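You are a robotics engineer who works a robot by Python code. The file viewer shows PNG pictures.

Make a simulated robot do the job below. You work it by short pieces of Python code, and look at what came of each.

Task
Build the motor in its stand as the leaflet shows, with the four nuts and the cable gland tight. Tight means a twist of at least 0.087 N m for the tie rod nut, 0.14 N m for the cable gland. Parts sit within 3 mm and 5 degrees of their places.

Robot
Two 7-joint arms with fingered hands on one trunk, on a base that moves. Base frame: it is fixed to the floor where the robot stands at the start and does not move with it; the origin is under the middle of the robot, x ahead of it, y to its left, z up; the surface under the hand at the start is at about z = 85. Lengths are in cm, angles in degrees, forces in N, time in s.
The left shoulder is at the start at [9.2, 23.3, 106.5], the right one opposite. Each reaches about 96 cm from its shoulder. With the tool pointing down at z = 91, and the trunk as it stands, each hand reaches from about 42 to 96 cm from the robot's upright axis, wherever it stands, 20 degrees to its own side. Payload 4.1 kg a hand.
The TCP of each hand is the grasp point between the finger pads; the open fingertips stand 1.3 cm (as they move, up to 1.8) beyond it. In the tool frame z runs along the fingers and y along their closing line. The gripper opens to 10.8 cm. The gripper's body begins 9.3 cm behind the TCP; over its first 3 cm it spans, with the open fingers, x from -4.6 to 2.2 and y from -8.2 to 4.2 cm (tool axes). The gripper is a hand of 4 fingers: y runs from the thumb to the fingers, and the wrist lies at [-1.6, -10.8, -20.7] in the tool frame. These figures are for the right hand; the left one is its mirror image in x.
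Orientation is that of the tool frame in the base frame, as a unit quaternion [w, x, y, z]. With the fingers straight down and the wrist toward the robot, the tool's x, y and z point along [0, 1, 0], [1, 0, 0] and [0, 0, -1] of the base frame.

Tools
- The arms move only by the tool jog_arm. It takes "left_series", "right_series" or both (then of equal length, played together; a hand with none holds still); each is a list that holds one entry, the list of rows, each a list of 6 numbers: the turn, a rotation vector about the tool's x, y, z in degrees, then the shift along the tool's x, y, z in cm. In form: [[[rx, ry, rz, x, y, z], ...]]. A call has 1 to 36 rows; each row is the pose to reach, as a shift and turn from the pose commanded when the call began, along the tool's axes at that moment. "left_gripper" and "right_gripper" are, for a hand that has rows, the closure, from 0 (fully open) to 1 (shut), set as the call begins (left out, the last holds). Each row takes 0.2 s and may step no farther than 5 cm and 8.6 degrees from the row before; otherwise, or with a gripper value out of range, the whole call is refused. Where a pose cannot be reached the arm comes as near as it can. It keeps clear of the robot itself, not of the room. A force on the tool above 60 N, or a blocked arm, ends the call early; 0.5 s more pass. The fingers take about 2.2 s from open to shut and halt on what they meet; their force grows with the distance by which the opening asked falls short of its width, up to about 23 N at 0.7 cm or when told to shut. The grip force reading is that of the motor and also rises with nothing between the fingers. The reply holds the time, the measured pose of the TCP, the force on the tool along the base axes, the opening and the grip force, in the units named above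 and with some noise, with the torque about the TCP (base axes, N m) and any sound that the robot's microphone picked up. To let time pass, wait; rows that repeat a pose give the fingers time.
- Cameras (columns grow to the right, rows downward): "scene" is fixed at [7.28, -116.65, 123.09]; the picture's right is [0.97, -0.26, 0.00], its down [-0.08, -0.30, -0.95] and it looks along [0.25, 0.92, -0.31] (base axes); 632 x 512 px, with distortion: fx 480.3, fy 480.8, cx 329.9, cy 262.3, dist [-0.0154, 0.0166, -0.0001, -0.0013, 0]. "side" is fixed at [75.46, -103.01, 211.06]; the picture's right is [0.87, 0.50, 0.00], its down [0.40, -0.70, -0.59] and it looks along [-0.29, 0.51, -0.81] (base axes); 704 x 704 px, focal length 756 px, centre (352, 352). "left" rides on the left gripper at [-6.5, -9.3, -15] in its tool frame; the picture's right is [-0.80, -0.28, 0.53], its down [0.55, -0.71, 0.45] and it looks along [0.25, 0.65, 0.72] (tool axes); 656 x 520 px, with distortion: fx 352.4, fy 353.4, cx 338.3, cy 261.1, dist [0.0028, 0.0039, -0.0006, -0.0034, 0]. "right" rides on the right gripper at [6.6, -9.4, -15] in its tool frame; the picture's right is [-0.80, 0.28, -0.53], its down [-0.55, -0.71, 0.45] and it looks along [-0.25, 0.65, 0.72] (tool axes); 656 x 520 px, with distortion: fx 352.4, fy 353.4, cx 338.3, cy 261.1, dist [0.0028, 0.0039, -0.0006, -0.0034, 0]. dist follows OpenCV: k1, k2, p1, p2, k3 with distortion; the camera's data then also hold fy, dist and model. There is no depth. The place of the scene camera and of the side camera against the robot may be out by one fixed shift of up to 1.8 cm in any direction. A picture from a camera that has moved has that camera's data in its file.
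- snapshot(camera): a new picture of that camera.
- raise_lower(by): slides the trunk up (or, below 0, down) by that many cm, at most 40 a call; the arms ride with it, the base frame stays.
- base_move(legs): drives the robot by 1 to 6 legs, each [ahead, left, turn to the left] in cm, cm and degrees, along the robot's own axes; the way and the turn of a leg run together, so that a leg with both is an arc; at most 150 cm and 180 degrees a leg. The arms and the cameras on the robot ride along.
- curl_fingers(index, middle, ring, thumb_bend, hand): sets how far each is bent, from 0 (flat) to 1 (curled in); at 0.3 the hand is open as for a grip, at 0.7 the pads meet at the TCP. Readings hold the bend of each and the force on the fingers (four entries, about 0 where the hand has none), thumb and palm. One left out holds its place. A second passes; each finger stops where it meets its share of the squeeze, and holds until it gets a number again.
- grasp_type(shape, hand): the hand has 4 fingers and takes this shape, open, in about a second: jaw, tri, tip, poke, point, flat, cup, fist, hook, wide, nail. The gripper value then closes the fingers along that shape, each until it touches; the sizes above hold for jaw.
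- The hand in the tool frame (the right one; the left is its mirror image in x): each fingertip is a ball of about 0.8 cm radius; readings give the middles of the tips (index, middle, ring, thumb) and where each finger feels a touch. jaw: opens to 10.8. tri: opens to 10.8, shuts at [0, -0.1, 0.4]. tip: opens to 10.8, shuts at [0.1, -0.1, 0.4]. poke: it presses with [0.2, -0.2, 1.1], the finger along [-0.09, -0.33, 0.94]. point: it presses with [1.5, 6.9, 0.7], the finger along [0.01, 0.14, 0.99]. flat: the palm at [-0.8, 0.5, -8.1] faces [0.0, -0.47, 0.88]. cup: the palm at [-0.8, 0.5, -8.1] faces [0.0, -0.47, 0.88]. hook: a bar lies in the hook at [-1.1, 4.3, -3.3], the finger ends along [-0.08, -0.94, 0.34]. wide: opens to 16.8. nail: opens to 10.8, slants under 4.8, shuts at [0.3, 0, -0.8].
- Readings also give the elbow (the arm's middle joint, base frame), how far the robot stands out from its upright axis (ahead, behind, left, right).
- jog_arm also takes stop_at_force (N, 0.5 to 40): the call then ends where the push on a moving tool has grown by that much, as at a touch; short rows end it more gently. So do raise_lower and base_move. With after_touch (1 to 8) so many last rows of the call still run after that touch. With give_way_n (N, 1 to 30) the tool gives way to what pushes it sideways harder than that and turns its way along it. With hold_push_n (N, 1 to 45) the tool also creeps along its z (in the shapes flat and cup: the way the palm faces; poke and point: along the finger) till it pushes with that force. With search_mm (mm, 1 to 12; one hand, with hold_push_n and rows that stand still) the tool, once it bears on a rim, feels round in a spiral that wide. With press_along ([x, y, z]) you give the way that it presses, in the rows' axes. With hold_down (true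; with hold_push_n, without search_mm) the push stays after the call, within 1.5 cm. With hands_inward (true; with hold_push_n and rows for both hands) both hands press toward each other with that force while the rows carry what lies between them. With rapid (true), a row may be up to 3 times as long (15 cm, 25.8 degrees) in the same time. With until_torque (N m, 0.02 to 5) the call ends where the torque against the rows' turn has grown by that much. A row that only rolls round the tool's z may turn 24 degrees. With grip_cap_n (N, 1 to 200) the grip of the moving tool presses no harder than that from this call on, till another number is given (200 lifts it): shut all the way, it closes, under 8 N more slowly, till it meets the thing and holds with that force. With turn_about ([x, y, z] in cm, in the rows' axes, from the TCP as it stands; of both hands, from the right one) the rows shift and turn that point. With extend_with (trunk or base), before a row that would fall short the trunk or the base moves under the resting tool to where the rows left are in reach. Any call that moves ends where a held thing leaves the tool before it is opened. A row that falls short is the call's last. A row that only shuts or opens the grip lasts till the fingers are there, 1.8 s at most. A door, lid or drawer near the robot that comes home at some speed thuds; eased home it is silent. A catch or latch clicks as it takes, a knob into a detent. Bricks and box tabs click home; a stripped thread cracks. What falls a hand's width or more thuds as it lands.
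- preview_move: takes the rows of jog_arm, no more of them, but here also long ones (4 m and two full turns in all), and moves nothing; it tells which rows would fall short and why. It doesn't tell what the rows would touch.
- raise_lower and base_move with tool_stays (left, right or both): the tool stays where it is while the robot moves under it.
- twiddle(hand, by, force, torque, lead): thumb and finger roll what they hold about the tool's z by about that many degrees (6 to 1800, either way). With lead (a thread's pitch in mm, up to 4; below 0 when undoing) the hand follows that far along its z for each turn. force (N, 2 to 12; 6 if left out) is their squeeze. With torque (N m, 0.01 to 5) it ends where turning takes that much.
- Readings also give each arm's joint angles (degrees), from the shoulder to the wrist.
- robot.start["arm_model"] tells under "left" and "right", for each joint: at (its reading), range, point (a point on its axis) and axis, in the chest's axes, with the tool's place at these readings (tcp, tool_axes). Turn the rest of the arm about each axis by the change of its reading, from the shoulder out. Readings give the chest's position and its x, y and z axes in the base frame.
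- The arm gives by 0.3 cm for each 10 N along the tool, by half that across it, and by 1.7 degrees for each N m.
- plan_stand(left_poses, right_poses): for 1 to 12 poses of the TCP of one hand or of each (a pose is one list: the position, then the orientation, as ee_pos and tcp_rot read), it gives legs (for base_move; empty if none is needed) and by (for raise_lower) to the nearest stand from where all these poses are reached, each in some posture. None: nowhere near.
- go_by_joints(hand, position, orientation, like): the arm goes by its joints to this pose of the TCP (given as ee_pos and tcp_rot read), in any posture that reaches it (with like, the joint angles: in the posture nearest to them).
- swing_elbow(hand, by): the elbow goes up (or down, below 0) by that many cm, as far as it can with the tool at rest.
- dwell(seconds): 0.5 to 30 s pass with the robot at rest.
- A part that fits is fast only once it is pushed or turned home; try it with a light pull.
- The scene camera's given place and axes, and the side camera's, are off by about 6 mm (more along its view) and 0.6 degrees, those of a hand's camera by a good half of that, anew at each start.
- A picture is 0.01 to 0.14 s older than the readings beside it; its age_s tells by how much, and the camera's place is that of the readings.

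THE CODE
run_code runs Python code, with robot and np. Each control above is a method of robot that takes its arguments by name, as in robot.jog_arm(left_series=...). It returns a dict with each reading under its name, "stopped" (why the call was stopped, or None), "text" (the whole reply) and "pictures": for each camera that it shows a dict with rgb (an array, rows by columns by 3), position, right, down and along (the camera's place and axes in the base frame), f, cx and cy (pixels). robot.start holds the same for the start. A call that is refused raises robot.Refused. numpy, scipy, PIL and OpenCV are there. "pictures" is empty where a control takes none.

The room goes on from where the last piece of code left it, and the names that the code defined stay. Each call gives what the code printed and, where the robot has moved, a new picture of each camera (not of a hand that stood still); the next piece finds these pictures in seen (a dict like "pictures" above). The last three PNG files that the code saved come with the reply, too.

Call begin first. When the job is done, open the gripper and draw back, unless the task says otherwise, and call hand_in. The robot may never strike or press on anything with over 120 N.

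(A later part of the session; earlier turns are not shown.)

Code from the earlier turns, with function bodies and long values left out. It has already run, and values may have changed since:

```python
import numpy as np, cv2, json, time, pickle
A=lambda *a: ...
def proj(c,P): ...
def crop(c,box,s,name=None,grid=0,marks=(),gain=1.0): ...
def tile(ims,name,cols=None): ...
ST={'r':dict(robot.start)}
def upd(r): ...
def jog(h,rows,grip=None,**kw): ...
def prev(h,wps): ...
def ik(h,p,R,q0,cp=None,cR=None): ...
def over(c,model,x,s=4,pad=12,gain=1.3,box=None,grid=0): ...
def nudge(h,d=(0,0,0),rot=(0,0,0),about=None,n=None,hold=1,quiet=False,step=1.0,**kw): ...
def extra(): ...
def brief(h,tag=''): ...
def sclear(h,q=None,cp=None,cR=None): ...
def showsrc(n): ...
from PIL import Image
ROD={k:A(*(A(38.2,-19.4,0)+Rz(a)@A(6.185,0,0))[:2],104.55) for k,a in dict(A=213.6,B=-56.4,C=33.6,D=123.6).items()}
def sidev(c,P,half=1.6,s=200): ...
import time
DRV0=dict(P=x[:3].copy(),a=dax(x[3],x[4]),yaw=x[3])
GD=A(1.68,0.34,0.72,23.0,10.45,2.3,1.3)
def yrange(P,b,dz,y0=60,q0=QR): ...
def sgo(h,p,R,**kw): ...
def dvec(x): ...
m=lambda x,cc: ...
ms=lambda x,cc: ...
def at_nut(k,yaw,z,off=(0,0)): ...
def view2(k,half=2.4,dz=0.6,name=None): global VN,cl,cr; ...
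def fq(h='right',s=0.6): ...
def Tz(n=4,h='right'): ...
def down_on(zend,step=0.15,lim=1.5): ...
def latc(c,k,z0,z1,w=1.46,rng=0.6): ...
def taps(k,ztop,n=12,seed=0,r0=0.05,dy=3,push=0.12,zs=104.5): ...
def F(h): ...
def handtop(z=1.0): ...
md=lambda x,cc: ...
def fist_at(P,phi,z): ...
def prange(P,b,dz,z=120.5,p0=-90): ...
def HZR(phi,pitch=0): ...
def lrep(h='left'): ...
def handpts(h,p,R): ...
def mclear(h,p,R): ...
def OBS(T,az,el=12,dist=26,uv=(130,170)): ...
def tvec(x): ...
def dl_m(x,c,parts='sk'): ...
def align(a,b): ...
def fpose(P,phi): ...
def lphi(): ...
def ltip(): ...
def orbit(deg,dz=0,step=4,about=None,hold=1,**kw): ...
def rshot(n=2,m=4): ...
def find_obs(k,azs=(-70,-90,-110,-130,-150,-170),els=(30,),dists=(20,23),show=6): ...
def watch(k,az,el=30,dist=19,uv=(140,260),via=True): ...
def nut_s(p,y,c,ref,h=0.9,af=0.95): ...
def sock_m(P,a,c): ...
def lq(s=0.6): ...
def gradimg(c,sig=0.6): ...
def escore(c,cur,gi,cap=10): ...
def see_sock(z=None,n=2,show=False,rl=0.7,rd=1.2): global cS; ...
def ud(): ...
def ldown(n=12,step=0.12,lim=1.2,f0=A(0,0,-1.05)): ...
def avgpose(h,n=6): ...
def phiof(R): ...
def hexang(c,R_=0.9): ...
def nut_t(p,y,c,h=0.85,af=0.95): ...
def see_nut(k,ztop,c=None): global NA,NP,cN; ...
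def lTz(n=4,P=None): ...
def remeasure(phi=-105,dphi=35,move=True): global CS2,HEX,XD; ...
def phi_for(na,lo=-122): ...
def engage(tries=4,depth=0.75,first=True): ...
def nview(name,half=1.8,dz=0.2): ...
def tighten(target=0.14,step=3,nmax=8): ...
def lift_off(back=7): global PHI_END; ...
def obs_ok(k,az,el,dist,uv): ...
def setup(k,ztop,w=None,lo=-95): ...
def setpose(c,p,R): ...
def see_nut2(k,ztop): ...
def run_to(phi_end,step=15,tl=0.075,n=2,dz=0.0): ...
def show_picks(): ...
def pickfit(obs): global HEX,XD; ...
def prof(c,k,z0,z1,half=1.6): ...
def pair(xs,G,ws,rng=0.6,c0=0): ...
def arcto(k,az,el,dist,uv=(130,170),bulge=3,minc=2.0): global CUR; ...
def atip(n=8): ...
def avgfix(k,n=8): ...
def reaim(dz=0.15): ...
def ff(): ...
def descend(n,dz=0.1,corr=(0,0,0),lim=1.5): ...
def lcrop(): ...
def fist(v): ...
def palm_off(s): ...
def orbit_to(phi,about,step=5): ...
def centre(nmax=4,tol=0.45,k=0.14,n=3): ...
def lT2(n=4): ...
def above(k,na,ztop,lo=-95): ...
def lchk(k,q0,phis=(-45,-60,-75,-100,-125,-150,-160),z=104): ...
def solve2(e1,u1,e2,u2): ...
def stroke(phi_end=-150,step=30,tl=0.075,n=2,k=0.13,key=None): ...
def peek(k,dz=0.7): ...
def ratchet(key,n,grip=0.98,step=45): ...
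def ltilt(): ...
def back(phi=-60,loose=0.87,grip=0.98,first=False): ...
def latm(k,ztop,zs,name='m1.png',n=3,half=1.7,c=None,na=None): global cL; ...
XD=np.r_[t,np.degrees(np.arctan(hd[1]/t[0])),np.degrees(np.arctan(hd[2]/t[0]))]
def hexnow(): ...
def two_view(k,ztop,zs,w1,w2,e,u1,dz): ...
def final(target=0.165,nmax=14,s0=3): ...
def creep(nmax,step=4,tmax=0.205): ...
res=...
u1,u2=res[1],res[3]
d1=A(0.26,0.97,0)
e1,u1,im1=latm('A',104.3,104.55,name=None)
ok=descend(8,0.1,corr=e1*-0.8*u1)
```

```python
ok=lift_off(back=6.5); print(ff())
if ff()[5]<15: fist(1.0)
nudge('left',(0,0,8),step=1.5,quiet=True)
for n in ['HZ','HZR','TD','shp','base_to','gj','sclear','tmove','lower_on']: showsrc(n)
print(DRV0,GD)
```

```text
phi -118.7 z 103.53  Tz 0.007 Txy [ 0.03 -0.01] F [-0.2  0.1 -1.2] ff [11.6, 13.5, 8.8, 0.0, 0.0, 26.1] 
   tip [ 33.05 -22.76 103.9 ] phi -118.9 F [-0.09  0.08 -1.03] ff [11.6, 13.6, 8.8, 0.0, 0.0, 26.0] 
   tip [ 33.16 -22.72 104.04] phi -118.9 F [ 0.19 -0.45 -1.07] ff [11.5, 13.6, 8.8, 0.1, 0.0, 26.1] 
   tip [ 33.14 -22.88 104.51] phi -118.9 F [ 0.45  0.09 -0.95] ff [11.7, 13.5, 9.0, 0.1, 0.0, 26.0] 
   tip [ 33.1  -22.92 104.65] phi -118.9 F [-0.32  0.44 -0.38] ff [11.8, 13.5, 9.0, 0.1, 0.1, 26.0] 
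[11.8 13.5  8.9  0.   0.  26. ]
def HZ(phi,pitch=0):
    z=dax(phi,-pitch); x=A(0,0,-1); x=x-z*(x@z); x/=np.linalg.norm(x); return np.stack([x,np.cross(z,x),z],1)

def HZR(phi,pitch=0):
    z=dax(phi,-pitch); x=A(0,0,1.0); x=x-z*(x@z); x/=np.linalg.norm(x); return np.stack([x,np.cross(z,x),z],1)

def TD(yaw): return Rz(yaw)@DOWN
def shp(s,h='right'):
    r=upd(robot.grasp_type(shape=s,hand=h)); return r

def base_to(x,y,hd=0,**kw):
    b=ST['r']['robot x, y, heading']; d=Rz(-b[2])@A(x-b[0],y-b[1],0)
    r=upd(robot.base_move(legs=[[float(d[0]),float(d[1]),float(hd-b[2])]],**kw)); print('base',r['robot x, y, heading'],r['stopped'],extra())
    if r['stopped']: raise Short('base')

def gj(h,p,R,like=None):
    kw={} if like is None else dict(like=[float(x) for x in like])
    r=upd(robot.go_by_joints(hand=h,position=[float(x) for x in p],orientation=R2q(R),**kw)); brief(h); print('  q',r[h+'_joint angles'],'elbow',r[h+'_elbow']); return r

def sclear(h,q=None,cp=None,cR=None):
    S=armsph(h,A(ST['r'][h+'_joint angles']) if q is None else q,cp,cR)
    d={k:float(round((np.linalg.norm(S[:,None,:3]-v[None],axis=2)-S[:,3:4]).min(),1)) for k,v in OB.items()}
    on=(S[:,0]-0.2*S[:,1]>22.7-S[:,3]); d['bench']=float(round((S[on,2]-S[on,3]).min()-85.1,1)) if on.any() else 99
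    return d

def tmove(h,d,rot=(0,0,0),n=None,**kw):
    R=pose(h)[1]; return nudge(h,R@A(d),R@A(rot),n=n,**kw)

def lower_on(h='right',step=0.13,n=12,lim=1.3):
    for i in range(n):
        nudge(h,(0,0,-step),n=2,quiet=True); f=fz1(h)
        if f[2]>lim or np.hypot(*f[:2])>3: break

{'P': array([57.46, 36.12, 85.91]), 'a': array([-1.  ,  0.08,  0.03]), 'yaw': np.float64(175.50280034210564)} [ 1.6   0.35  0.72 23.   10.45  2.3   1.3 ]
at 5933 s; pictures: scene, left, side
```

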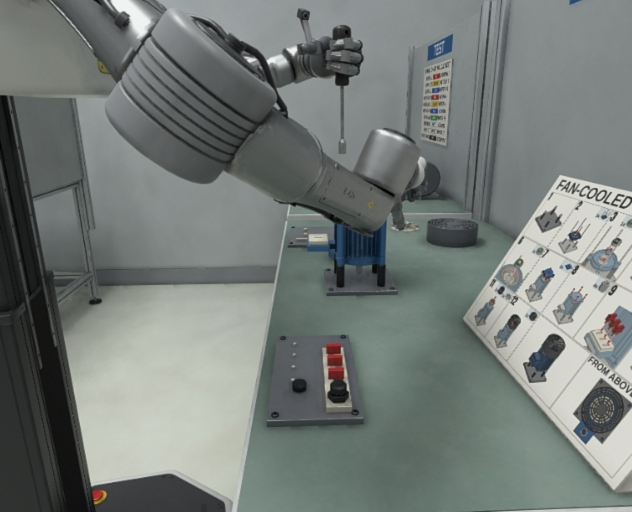

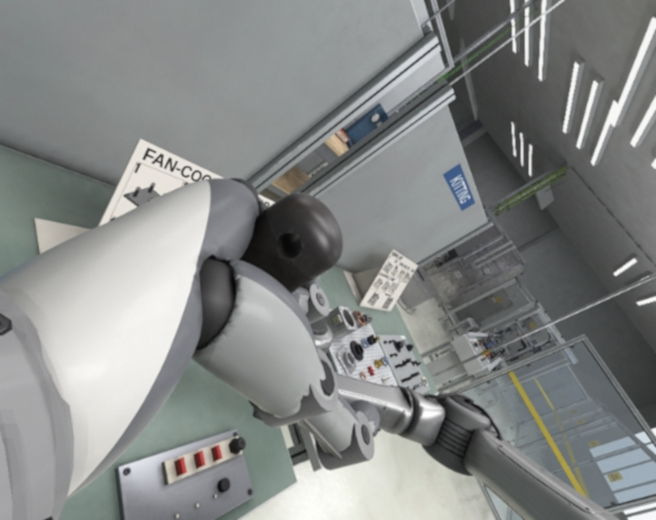

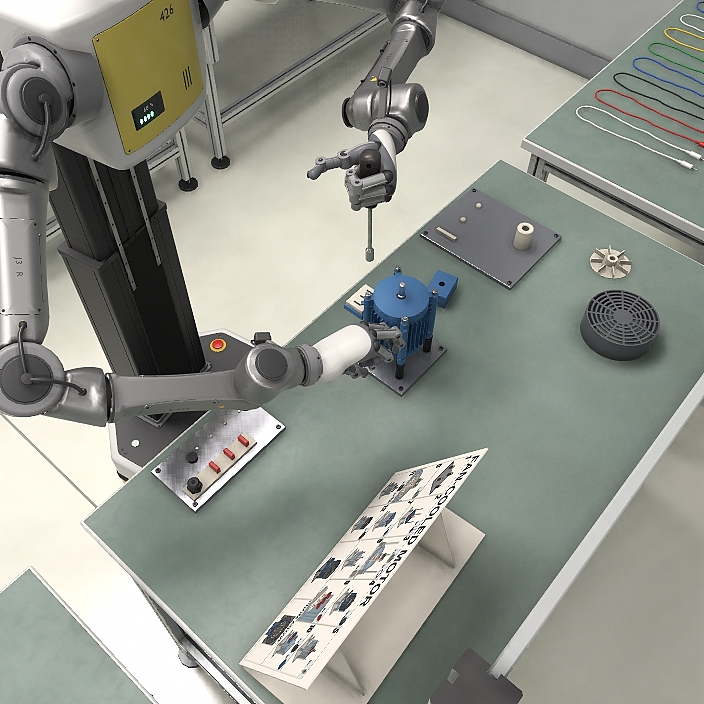

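```python
nudge('right',(-3,-8,0),step=2,quiet=True); nudge('right',(0,0,10),step=2,quiet=True)
sgo('right',A(33,-56,116),HZR(80),step=2,astep=5,quiet=True); print(ST['r']['right_joint angles'],sclear('right'))
q=A(ST['r']['left_joint angles'])
for P,ph in (((35,-36,108),-80),((35,-36,95),-75),((35,-36,85.2),-75)):
    q,e=ik('left',*fpose(P,ph),q); print(q.round(),round(e,1),sclear('left',q),mclear('left',*fpose(P,ph)))
print(prev('left',[fpose((35,-36,112),-80),fpose((35,-36,85.2),-75)])[:300])
```

```text
[-2.6, 70.7, -35.7, 108.0, 30.8, 29.7, 112.2] {'rotor': 94.3, 'rods': 45.4, 'leaf': 31.6, 'lid': 68.2, 'bench': 22.6}
[ 21.  -1. -48. 111. -13. -42. 119.] 0 {'rotor': 44.9, 'rods': 18.8, 'leaf': 41.4, 'lid': 28.7, 'bench': 31.0} (17.6, 121.1, 134.4)
[  7.  -7. -44.  94. -27. -20. 120.] 0 {'rotor': 52.9, 'rods': 9.1, 'leaf': 35.2, 'lid': 31.1, 'bench': 20.7} (7.1, 108.1, 121.4)
[  2. -13. -36.  77. -33.  -1. 116.] 0 {'rotor': 50.8, 'rods': 6.1, 'leaf': 30.5, 'lid': 24.8, 'bench': 11.6} (6.3, 98.3, 111.6)
left hand would fall short: row 4 (row 4: the arm would meet the robot's body; short by 2.8 cm and 1.0 degrees; another posture of the arm reaches the last pose; with extend_with the robot looks for a place from which the rows are in reach)
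left fingertips at the last pose, as now bent (base frame):
at 5941 s; pictures: scene, right, side
```

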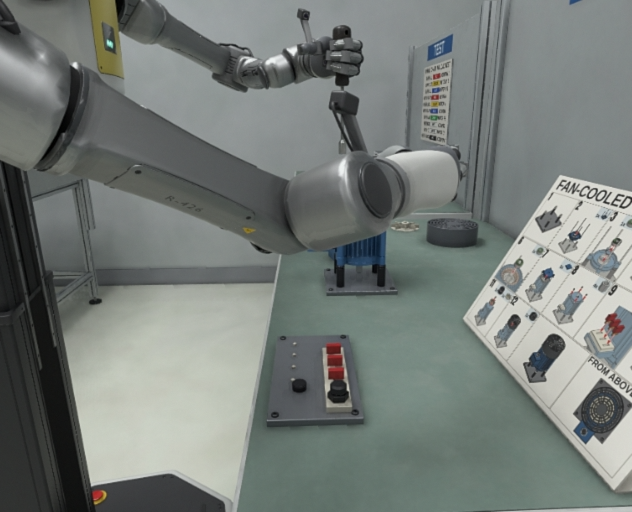

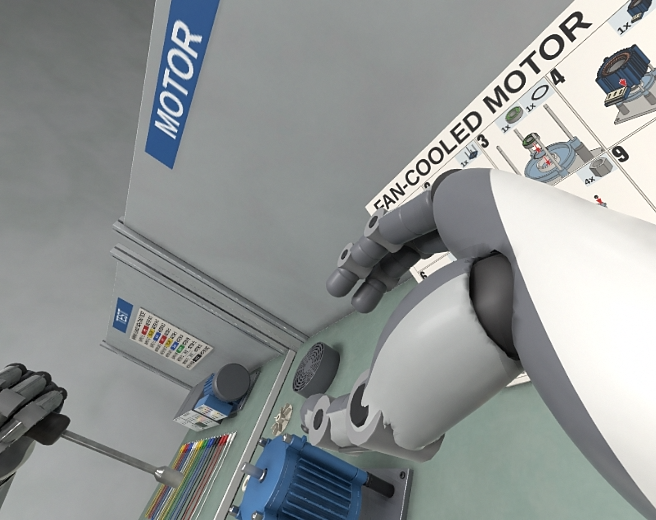

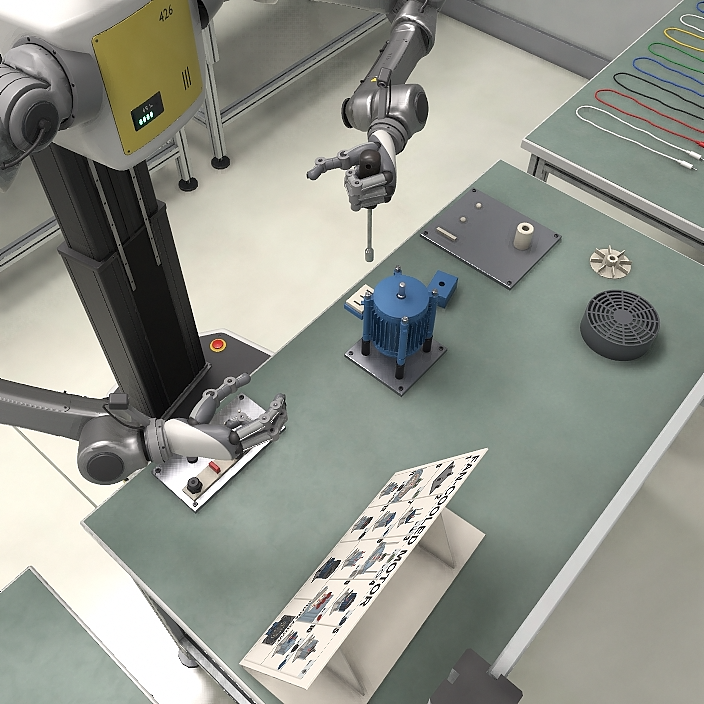

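```python
q=A(ST['r']['left_joint angles'])
for P,ph in (((50,-1,112),-80),((50,-1,86),-80)):
    q,e=ik('left',*fpose(P,ph),q); print(q.round(),round(e,1),sclear('left',q),mclear('left',*fpose(P,ph)))
sgo('left',*fpose((50,-1,113),-80),step=2.5,astep=4,quiet=True); sgo('left',*fpose((50,-1,86.2),-80),step=2,quiet=True); lq()
for i in range(9):
    nudge('left',(0,0,-0.17),n=2,quiet=True); f=lq(0.5)
    if f[2]>-0.2: break
```

```text
[ 32.  54. -38. 110.  39. -12. 117.] 0 {'rotor': 38.4, 'rods': 26.3, 'leaf': 57.5, 'lid': 34.6, 'bench': 36.9} (21.5, 125.1, 138.4)
[ 28.  41. -56.  78.  37.  18. 106.] 0 {'rotor': 16.0, 'rods': 15.4, 'leaf': 50.2, 'lid': 10.3, 'bench': 13.6} (5.7, 99.1, 112.4)
   tip [49.67 -0.76 86.27] phi -79.6 F [-0.17  0.15 -1.24] ff [11.8, 13.8, 9.1, 0.1, 0.0, 26.2] 
   tip [49.81 -0.71 85.96] phi -79.6 F [-0.02 -0.1  -1.05] ff [11.9, 13.9, 9.0, 0.0, 0.1, 26.3] 
   tip [49.84 -0.7  85.96] phi -79.6 F [ 0.04  0.39 -1.13] ff [11.8, 13.8, 9.1, 0.1, 0.0, 26.2] 
   tip [49.88 -0.74 85.85] phi -79.6 F [ 0.2  -0.35 -0.8 ] ff [11.8, 13.8, 9.0, 0.1, 0.0, 26.2] 
   tip [49.74 -0.67 85.5 ] phi -79.6 F [ 0.06  0.16 -0.96] ff [11.8, 13.7, 9.1, 0.1, 0.0, 26.1] 
   tip [49.84 -0.77 85.51] phi -79.6 F [-0.19 -0.22 -0.81] ff [11.8, 13.8, 9.0, 0.0, 0.0, 26.1] 
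   tip [49.9  -0.71 85.23] phi -79.6 F [ 0.03  0.17 -0.94] ff [11.9, 13.8, 9.0, 0.0, 0.1, 26.2] 
   tip [49.88 -0.77 85.07] phi -79.6 F [ 0.05  0.16 -1.15] ff [11.9, 13.8, 9.0, 0.0, 0.0, 26.2] 
   tip [49.84 -0.7  84.87] phi -79.7 F [-0.4  -0.14  2.27] ff [11.5, 13.8, 9.2, 0.0, 0.0, 26.3]
at 5958 s; pictures: scene, left, side
```

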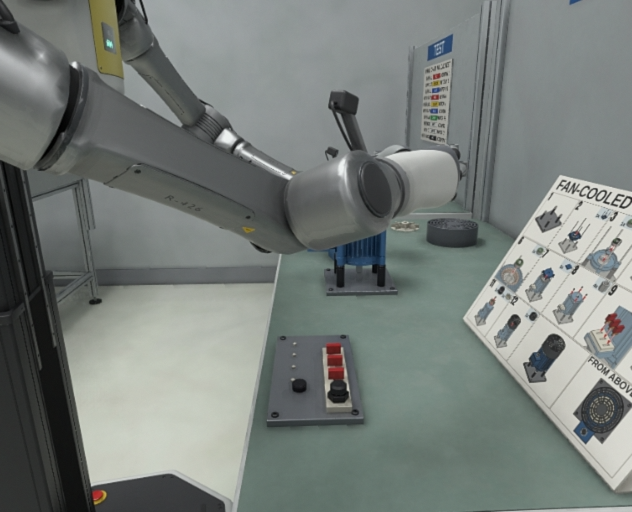

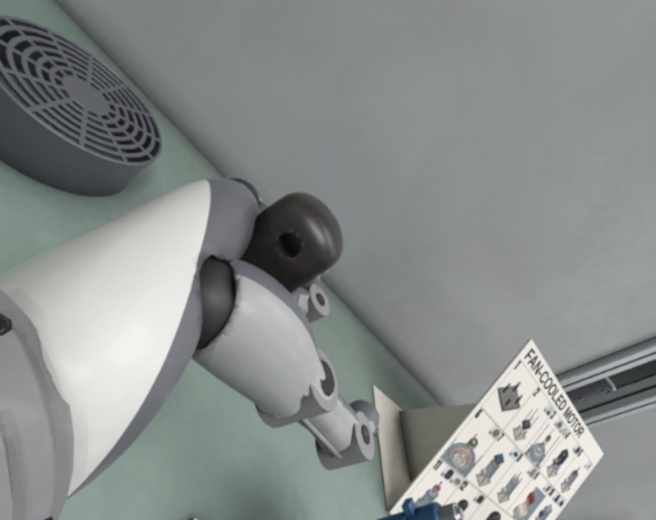

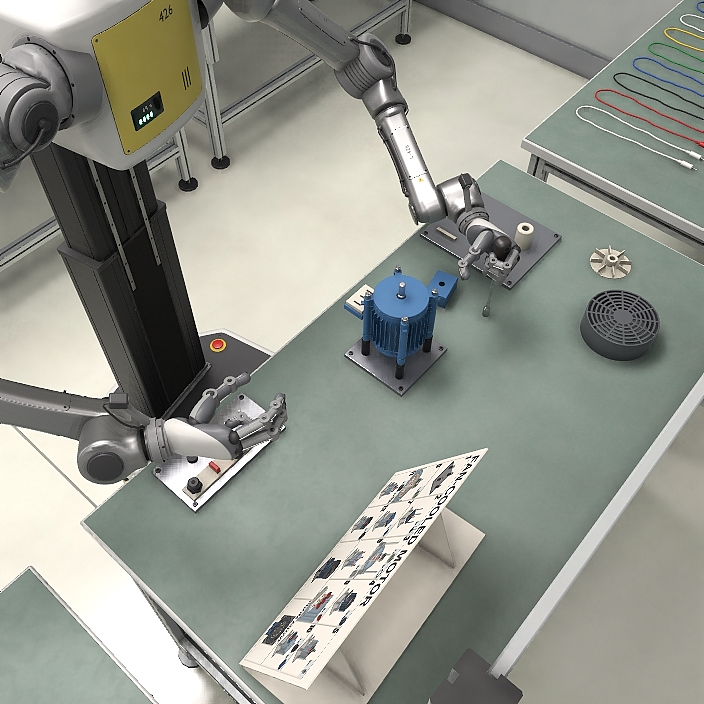

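```python
nudge('left',(0,0,0.08),n=1,quiet=True); ims=[lcrop()]
fist(0.94); fist(0.915); lq(); nudge('left',(0,0,2.4),step=0.4,quiet=True); lq(); ims.append(lcrop())
fist(0.95); fist(0.98); fist(1.0); lq(); ims.append(lcrop()); tile(ims,'m2.png'); time.sleep(0.3)
```

```text
tip [49.79 -0.78 84.85] phi -79.6 F [ 0.06 -0.05 -0.16] ff [0.0, 0.0, 0.0, 0.0, 0.0, 0.0] 
   tip [49.87 -0.77 87.34] phi -79.6 F [ 0.07 -0.12 -0.02] ff [0.1, 0.0, 0.1, 0.1, 0.0, 0.2] 
   tip [49.88 -0.78 87.33] phi -79.6 F [ 0.1  -0.09 -0.21] ff [9.9, 9.7, 10.2, 0.1, 0.0, 27.5]
at 5968 s; pictures: scene, left, side, m2.png
```

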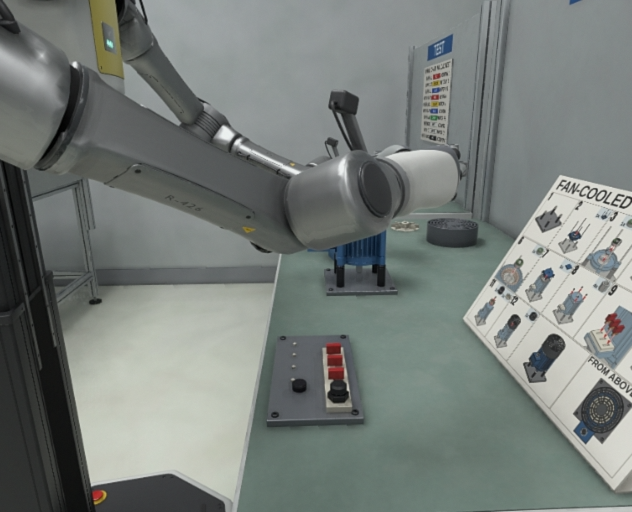

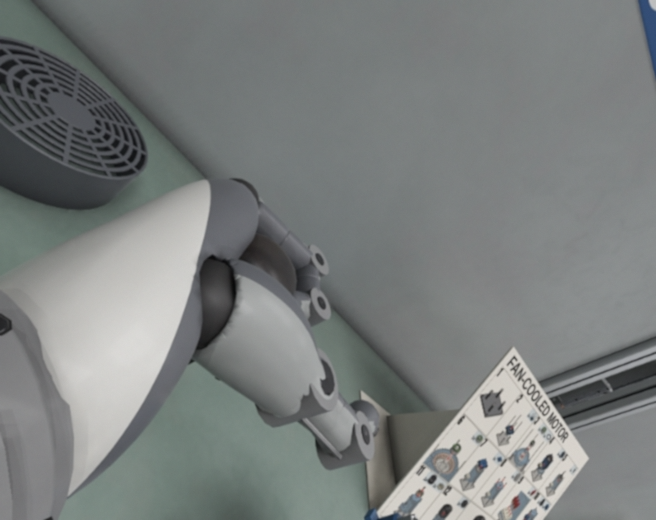

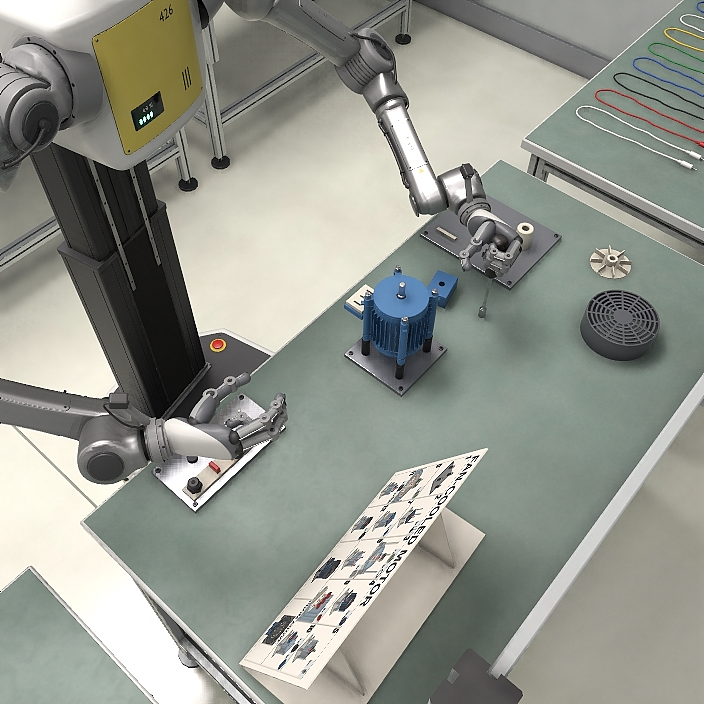

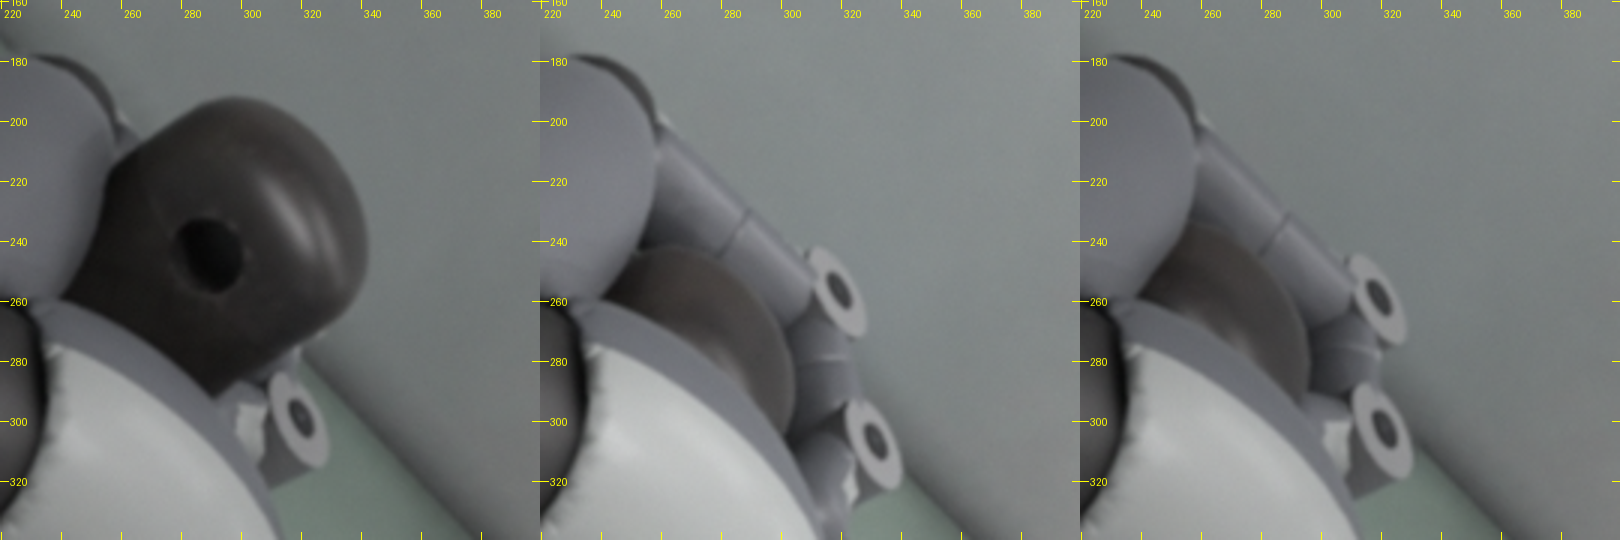

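```python
XD=XD+np.r_[-tvec(XD[3:])*2.45,0,0]; print(XD.round(2))
nudge('left',(0,0,1.0),step=0.3,quiet=True); lq()
sgo('left',*fpose((50,-1,110),-80),step=2,quiet=True); sgo('left',*fpose((38,-35,110),-90),step=2,astep=4,quiet=True); sgo('left',*fpose((38,-36,101),-90),step=2,quiet=True); lq()
print(ST['r']['left_joint angles'])
sgo('right',A(37,-47,115.3),HZR(85),step=2,astep=5,quiet=True); print(ST['r']['right_joint angles'],sclear('right'))
c=rshot(3); c['lp'],c['lR']=avgpose('left',2); over(c,lambda x,cc:dl_m(x,cc,parts='hsk'),XD,2,pad=30).save('m2.png'); time.sleep(0.3)
```

```text
[21.11  2.21 -6.82 -5.16 -1.79]
   tip [49.73 -0.74 85.93] phi -79.6 F [ 0.27 -0.22 -1.24] ff [10.0, 9.8, 10.2, 0.0, 0.0, 27.5] 
   tip [ 37.84 -35.84 101.02] phi -89.9 F [-0.28 -0.1  -0.79] ff [8.7, 9.4, 10.4, 0.0, 0.1, 26.5] 
[26.2, 8.3, -50.1, 105.3, 1.2, -29.3, 117.1]
[9.2, 62.7, -43.3, 107.9, 28.7, 20.8, 112.0] {'rotor': 85.2, 'rods': 36.3, 'leaf': 28.0, 'lid': 59.7, 'bench': 22.1}
at 5982 s; pictures: scene, right, left, side, m2.png
```

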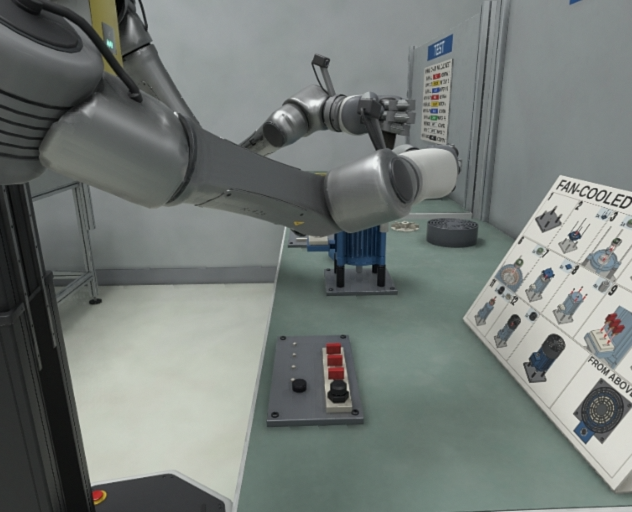

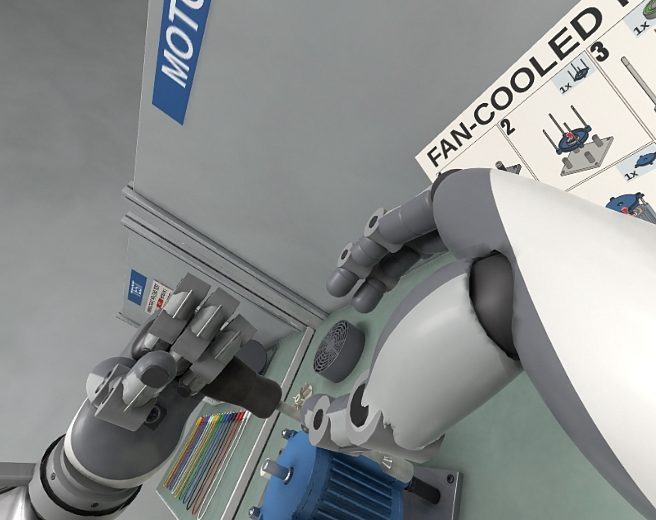

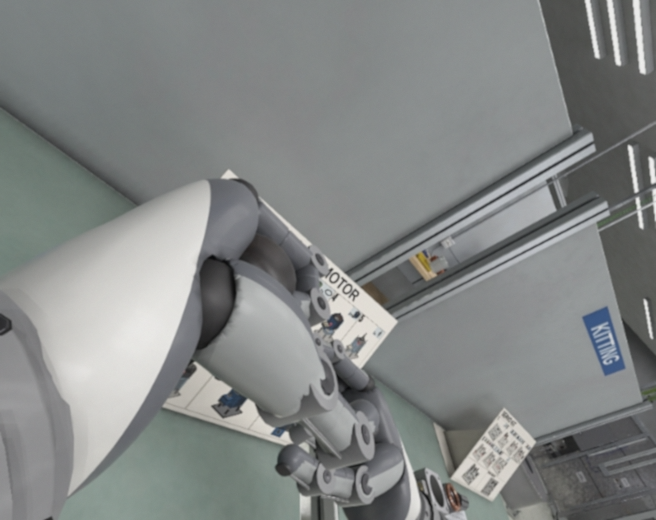

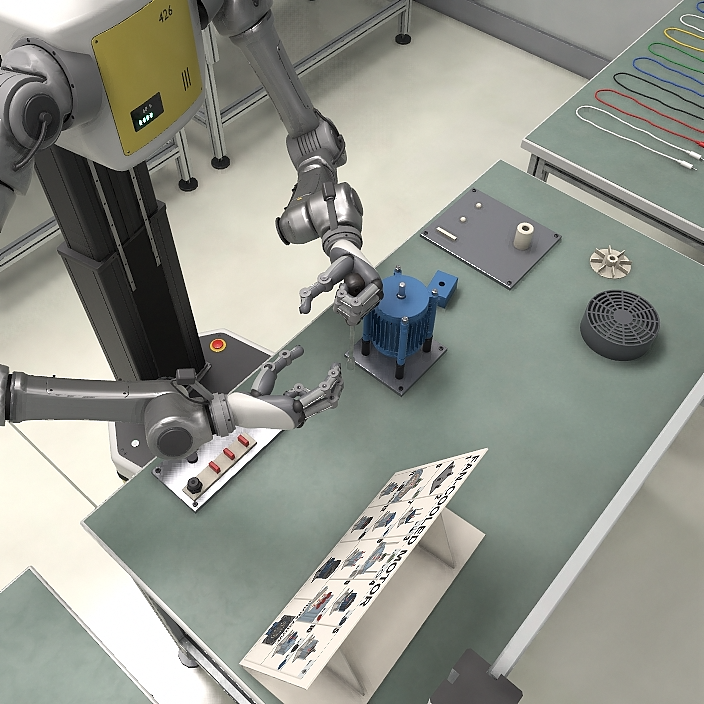

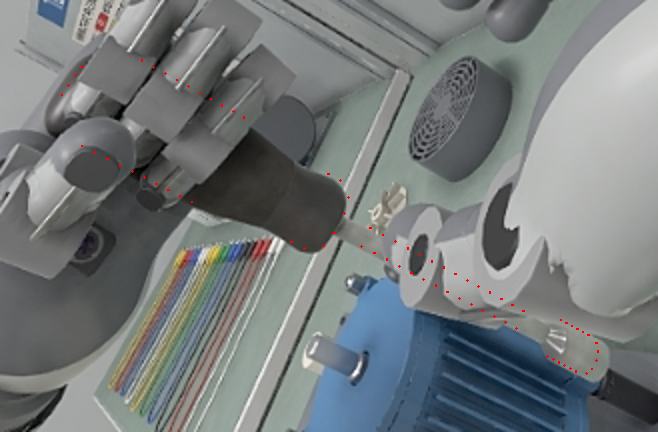

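```python
p,R=avgpose('left',2); a=R@tvec(XD[3:]); NK=p+R@XD[:3]+a*14.35; print(NK.round(2))
Rr=HZR(85); zt=Rr[:,2]
sgo('right',NK-zt*4,Rr,step=1.5,quiet=True); sgo('right',NK-zt*0.25,Rr,step=0.6,quiet=True,stop_at_force=3); brief('right'); lq()
c=rshot(2); c['lp'],c['lR']=avgpose('left',1); crop(c,(220,220,420,420),3,marks=[proj(c,NK)]).save('m2.png'); time.sleep(0.3)
```

```text
[ 37.87 -35.86 115.37]
[r] t=5986 p=[ 37.86 -36.03 115.37] yaw=-4.9 tilt=90.0 F=[-1.   0.2 -0.5] T=[ 0.01 -0.03  0.03] w=5.45 g=0.0 ff=[0.0, 0.0, 0.0, 0.0, 0.0, 0.1]  
   tip [ 37.84 -35.84 101.03] phi -89.9 F [-0.17 -0.14 -1.46] ff [8.6, 9.4, 10.3, 0.0, 0.1, 26.5]
at 5988 s; pictures: scene, right, side, m2.png
```

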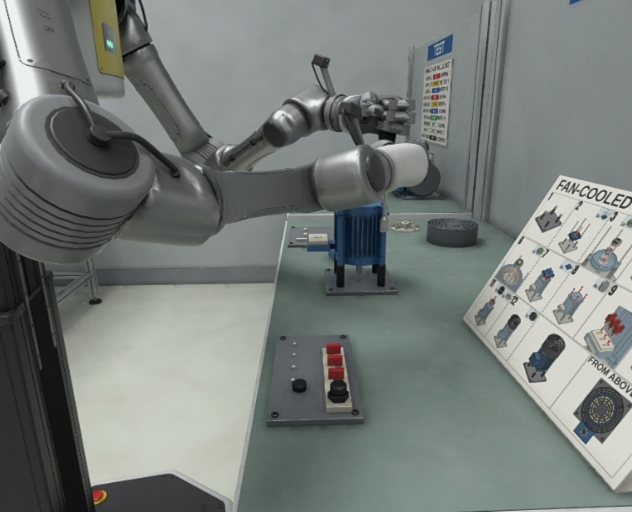

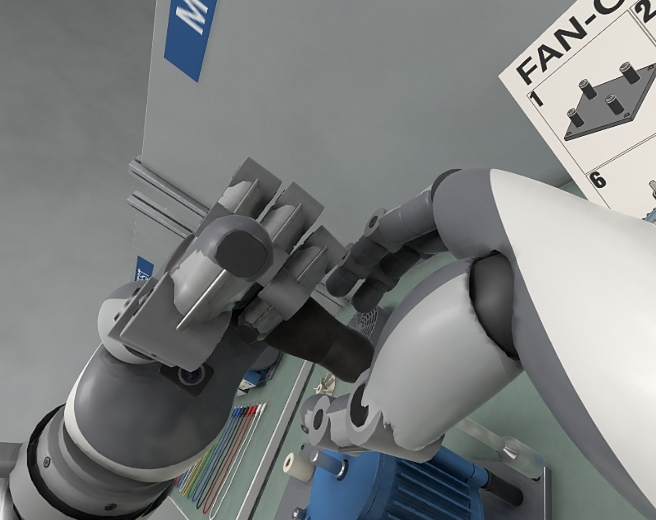

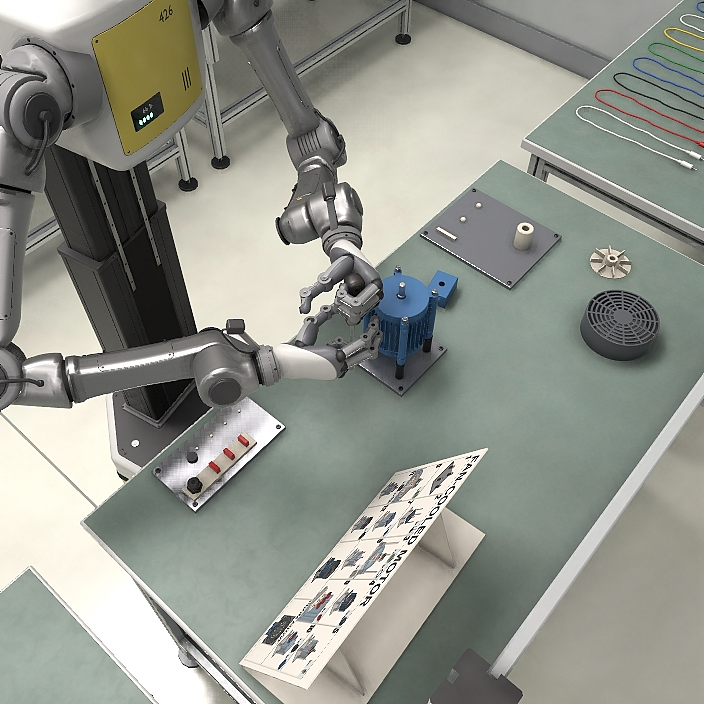

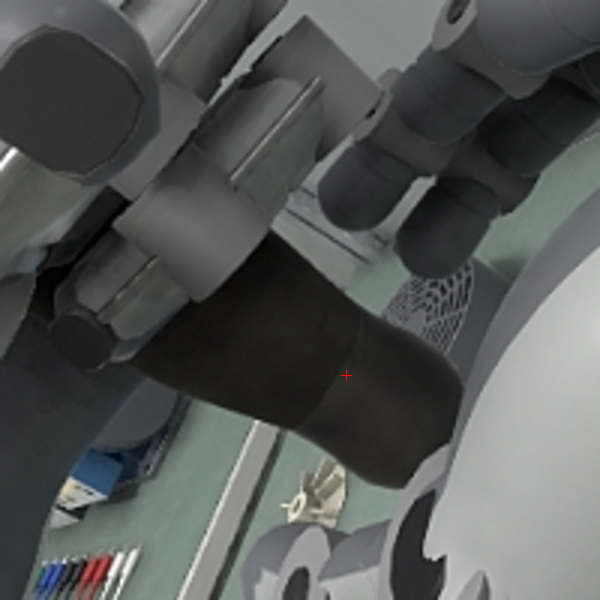

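```python
r=jog('right',[[0]*6]*10,grip=1.0,grip_cap_n=12); r=upd(robot.dwell(seconds=1)); brief('right'); print(r['right_fingertips'],r.get('right_touch'),r['right_mean force'],r['left_mean force'],ff())
```

```text
[r] t=5993 p=[ 37.89 -36.07 115.34] yaw=-5.0 tilt=90.0 F=[1.4 0.2 0.1] T=[ 0.06  0.06 -0.09] w=1.72 g=12.2 ff=[7.4, 4.8, 0.0, 0.1, 11.0, 0.0]  
[[1.01, 1.31, 0.5], [-1.01, 1.38, 0.41], [-2.73, -0.38, -7.06], [-0.08, -2.19, 0.37]] [[1.1, 0.76, 0.38], [-0.83, 0.8, 0.22], None, [-0.14, -1.73, -0.1]] [1.17, 0.71, -0.07] [-1.74, -0.8, -0.41] [ 8.1  9.4 11.1  0.   0.  25.1]
at 5993 s; pictures: scene, right, side
```

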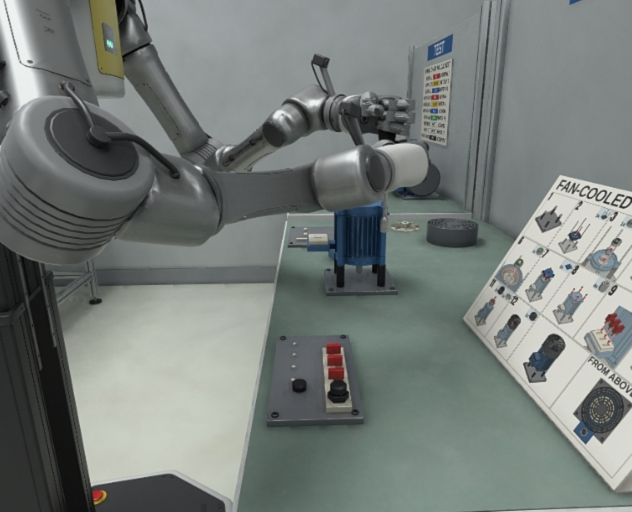

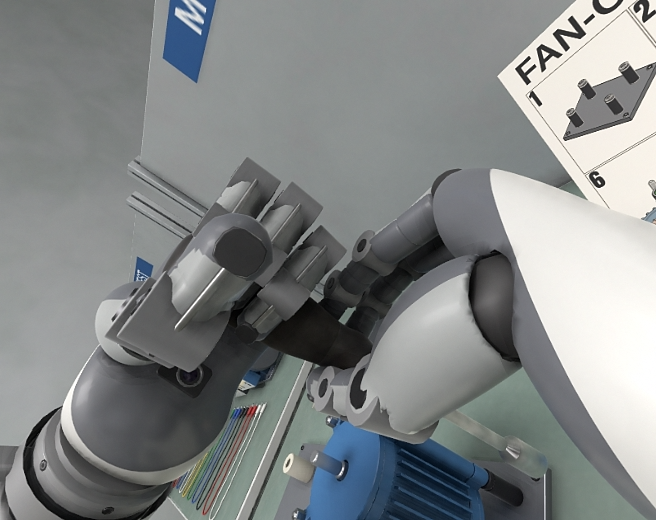

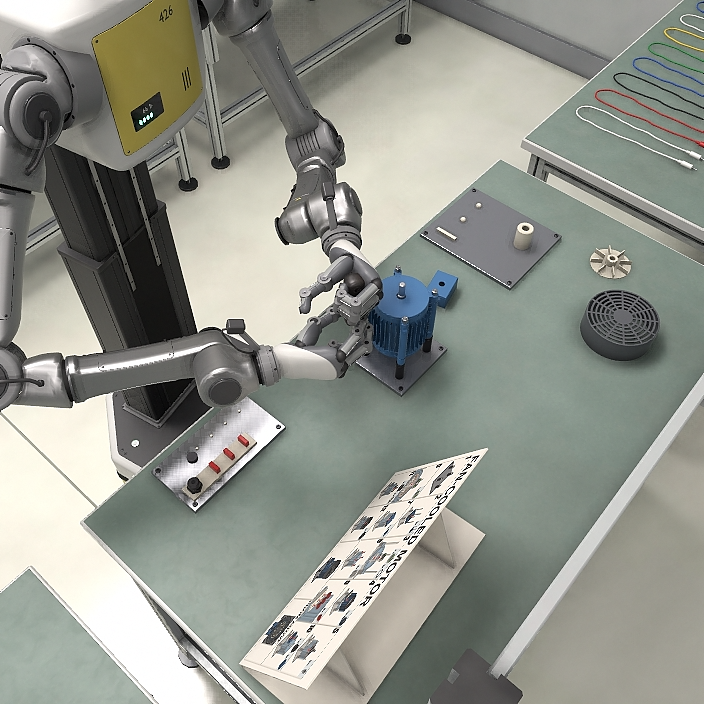

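```python
fist(0.95); fist(0.9); r=upd(robot.dwell(seconds=2)); brief('right'); print(r['right_fingertips'],r.get('right_touch'),r['right_mean force'],ff())
if r['right_mean force'][2]<-0.5 and r['right_grip_force']>9:
    fist(0.8); nudge('left',(0,0.5,0),n=1,quiet=True); nudge('left',(0,0,10),step=1,quiet=True); brief('right')
```

```text
[r] t=5998 p=[ 37.85 -36.08 115.34] yaw=-4.9 tilt=90.0 F=[ 0.3  0.3 -0.3] T=[ 0.   -0.01  0.01] w=1.71 g=11.5 ff=[5.8, 4.3, 0.0, 0.0, 9.0, 0.0]  
[[1.03, 1.16, 0.44], [-0.87, 1.44, 0.37], [-2.73, -0.38, -7.06], [-0.08, -2.19, 0.37]] [[1.08, 0.68, 0.26], [-0.94, 0.75, 0.22], None, [-0.08, -1.72, -0.24]] [-0.14, -0.17, -0.15] [0.1 0.  0.  0.  0.  0. ]
at 5997 s; pictures: scene, left, side
```

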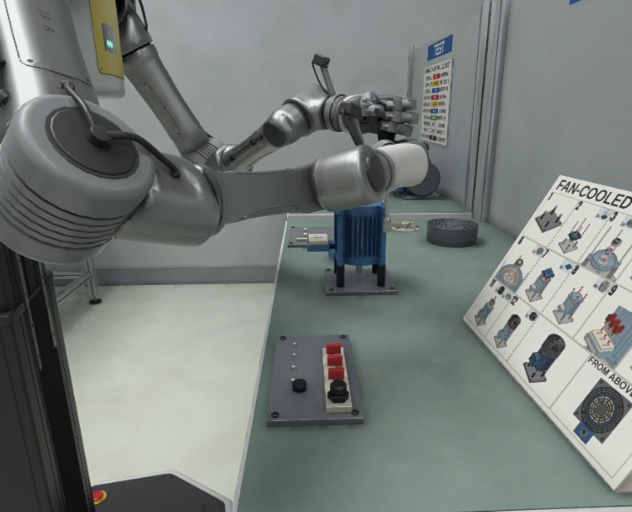

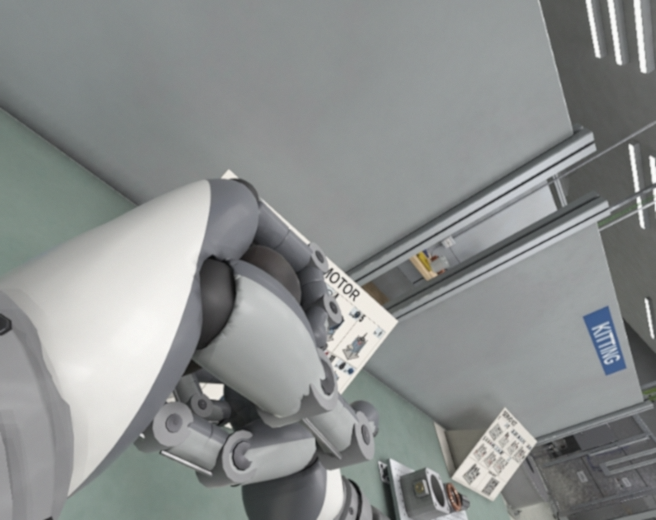

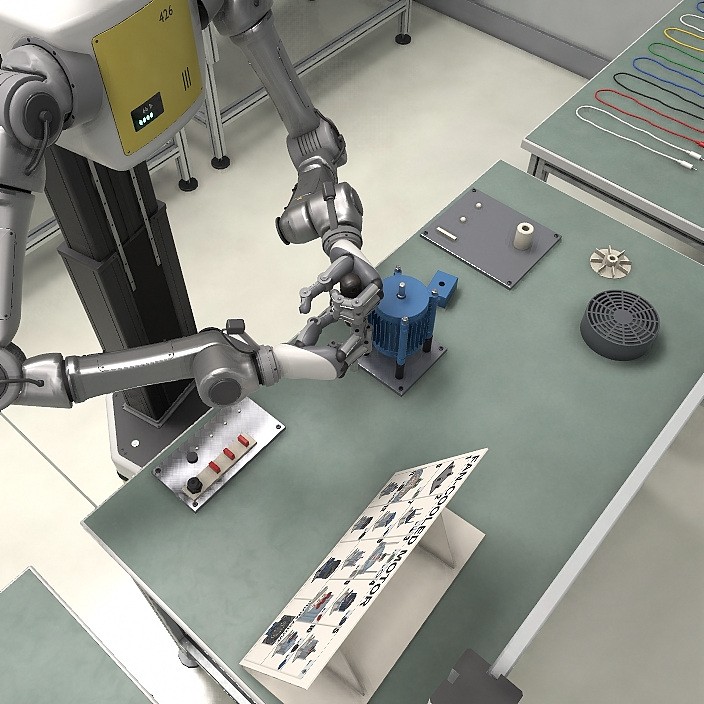

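```python
for i in range(3):
    r=upd(robot.dwell(seconds=2)); print(r['right_mean force'],r['left_mean force'],r['right_finger forces'],r['left_finger forces'],r['right_gripper_width'])
c=rshot(2); Image.fromarray(c['rgb'].astype(np.uint8)).save('m2.png'); time.sleep(0.3)
```

```text
[0.0, -0.01, -0.02] [-0.17, 0.11, 0.1] [5.7, 4.4, 0.0, 0.0, 9.0, 0.1] [0.1, 0.1, 0.0, 0.1, 0.0, 0.1] 1.72
[0.06, -0.05, 0.01] [0.07, -0.08, -0.06] [5.7, 4.4, 0.0, 0.0, 9.0, 0.0] [0.0, 0.0, 0.0, 0.0, 0.0, 0.0] 1.73
[-0.07, -0.2, 0.07] [-0.04, 0.07, 0.11] [5.3, 5.0, 0.1, 0.1, 9.4, 0.1] [0.0, 0.0, 0.0, 0.0, 0.0, 0.0] 1.81
at 6004 s; pictures: scene, side, m2.png
```

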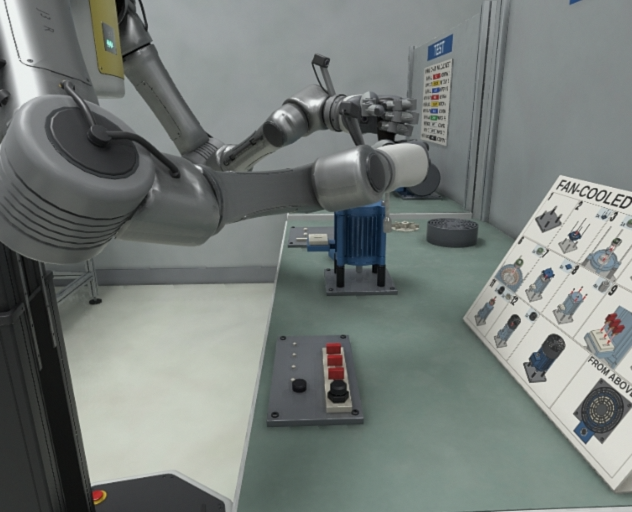

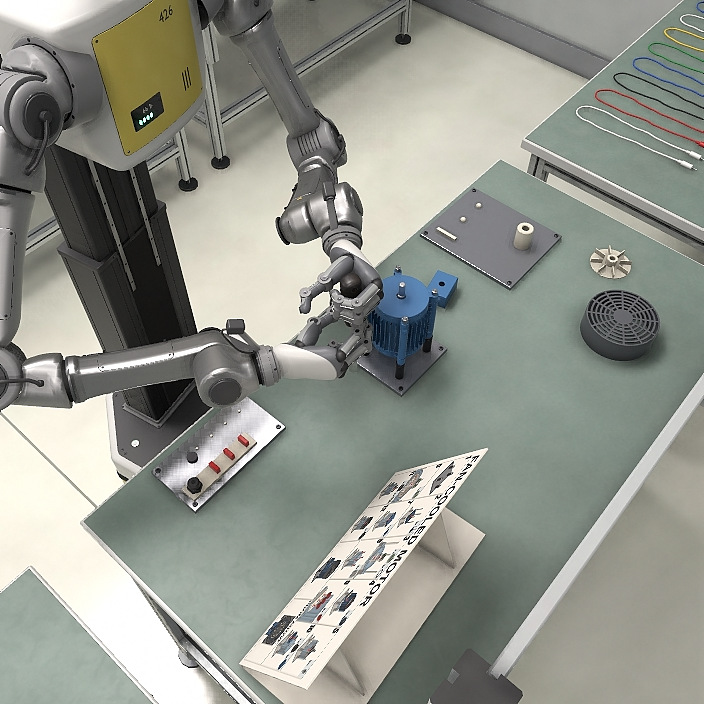

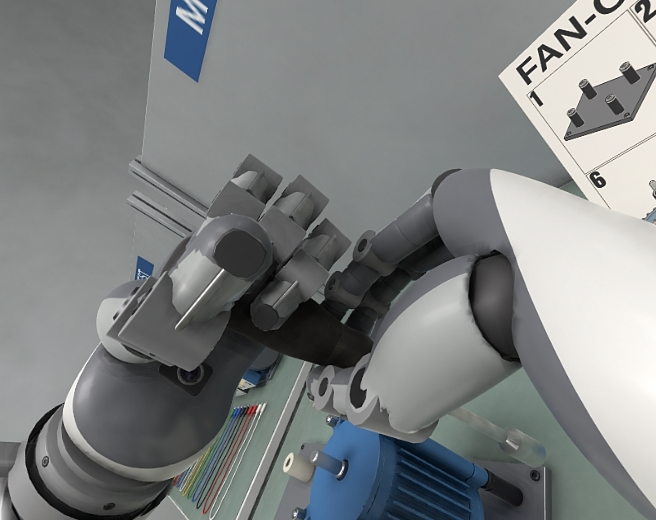

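```python
fist(0.82); nudge('left',(0,0.4,0),n=1,quiet=True)
for i in range(3):
    nudge('left',(0,0,1.5 if i<2 else 7),step=0.75,quiet=True); r=upd(robot.dwell(seconds=0.5)); print(r['right_mean force'],r['left_mean force'],r['right_finger forces'],r['left_finger forces'],r['right_gripper_width'],extra())
    if r['right_grip_force']<8 or max(r['left_finger forces'])>1: break
```

```text
[-0.25, -0.04, 0.22] [-0.23, 0.06, -0.14] [4.4, 5.0, 0.0, 0.0, 9.5, 0.0] [0.0, 0.1, 0.0, 0.1, 0.0, 0.0] 1.62 
[0.19, 0.05, 0.05] [-0.28, 0.16, 0.14] [4.3, 4.9, 0.0, 0.1, 9.5, 0.0] [0.0, 0.0, 0.1, 0.0, 0.1, 0.0] 1.59 
[0.15, -0.27, 0.48] [0.43, 0.42, 0.09] [4.3, 4.9, 0.0, 0.0, 9.5, 0.1] [0.1, 0.0, 0.0, 0.1, 0.1, 0.0] 1.59
at 6013 s; pictures: scene, left, side
```

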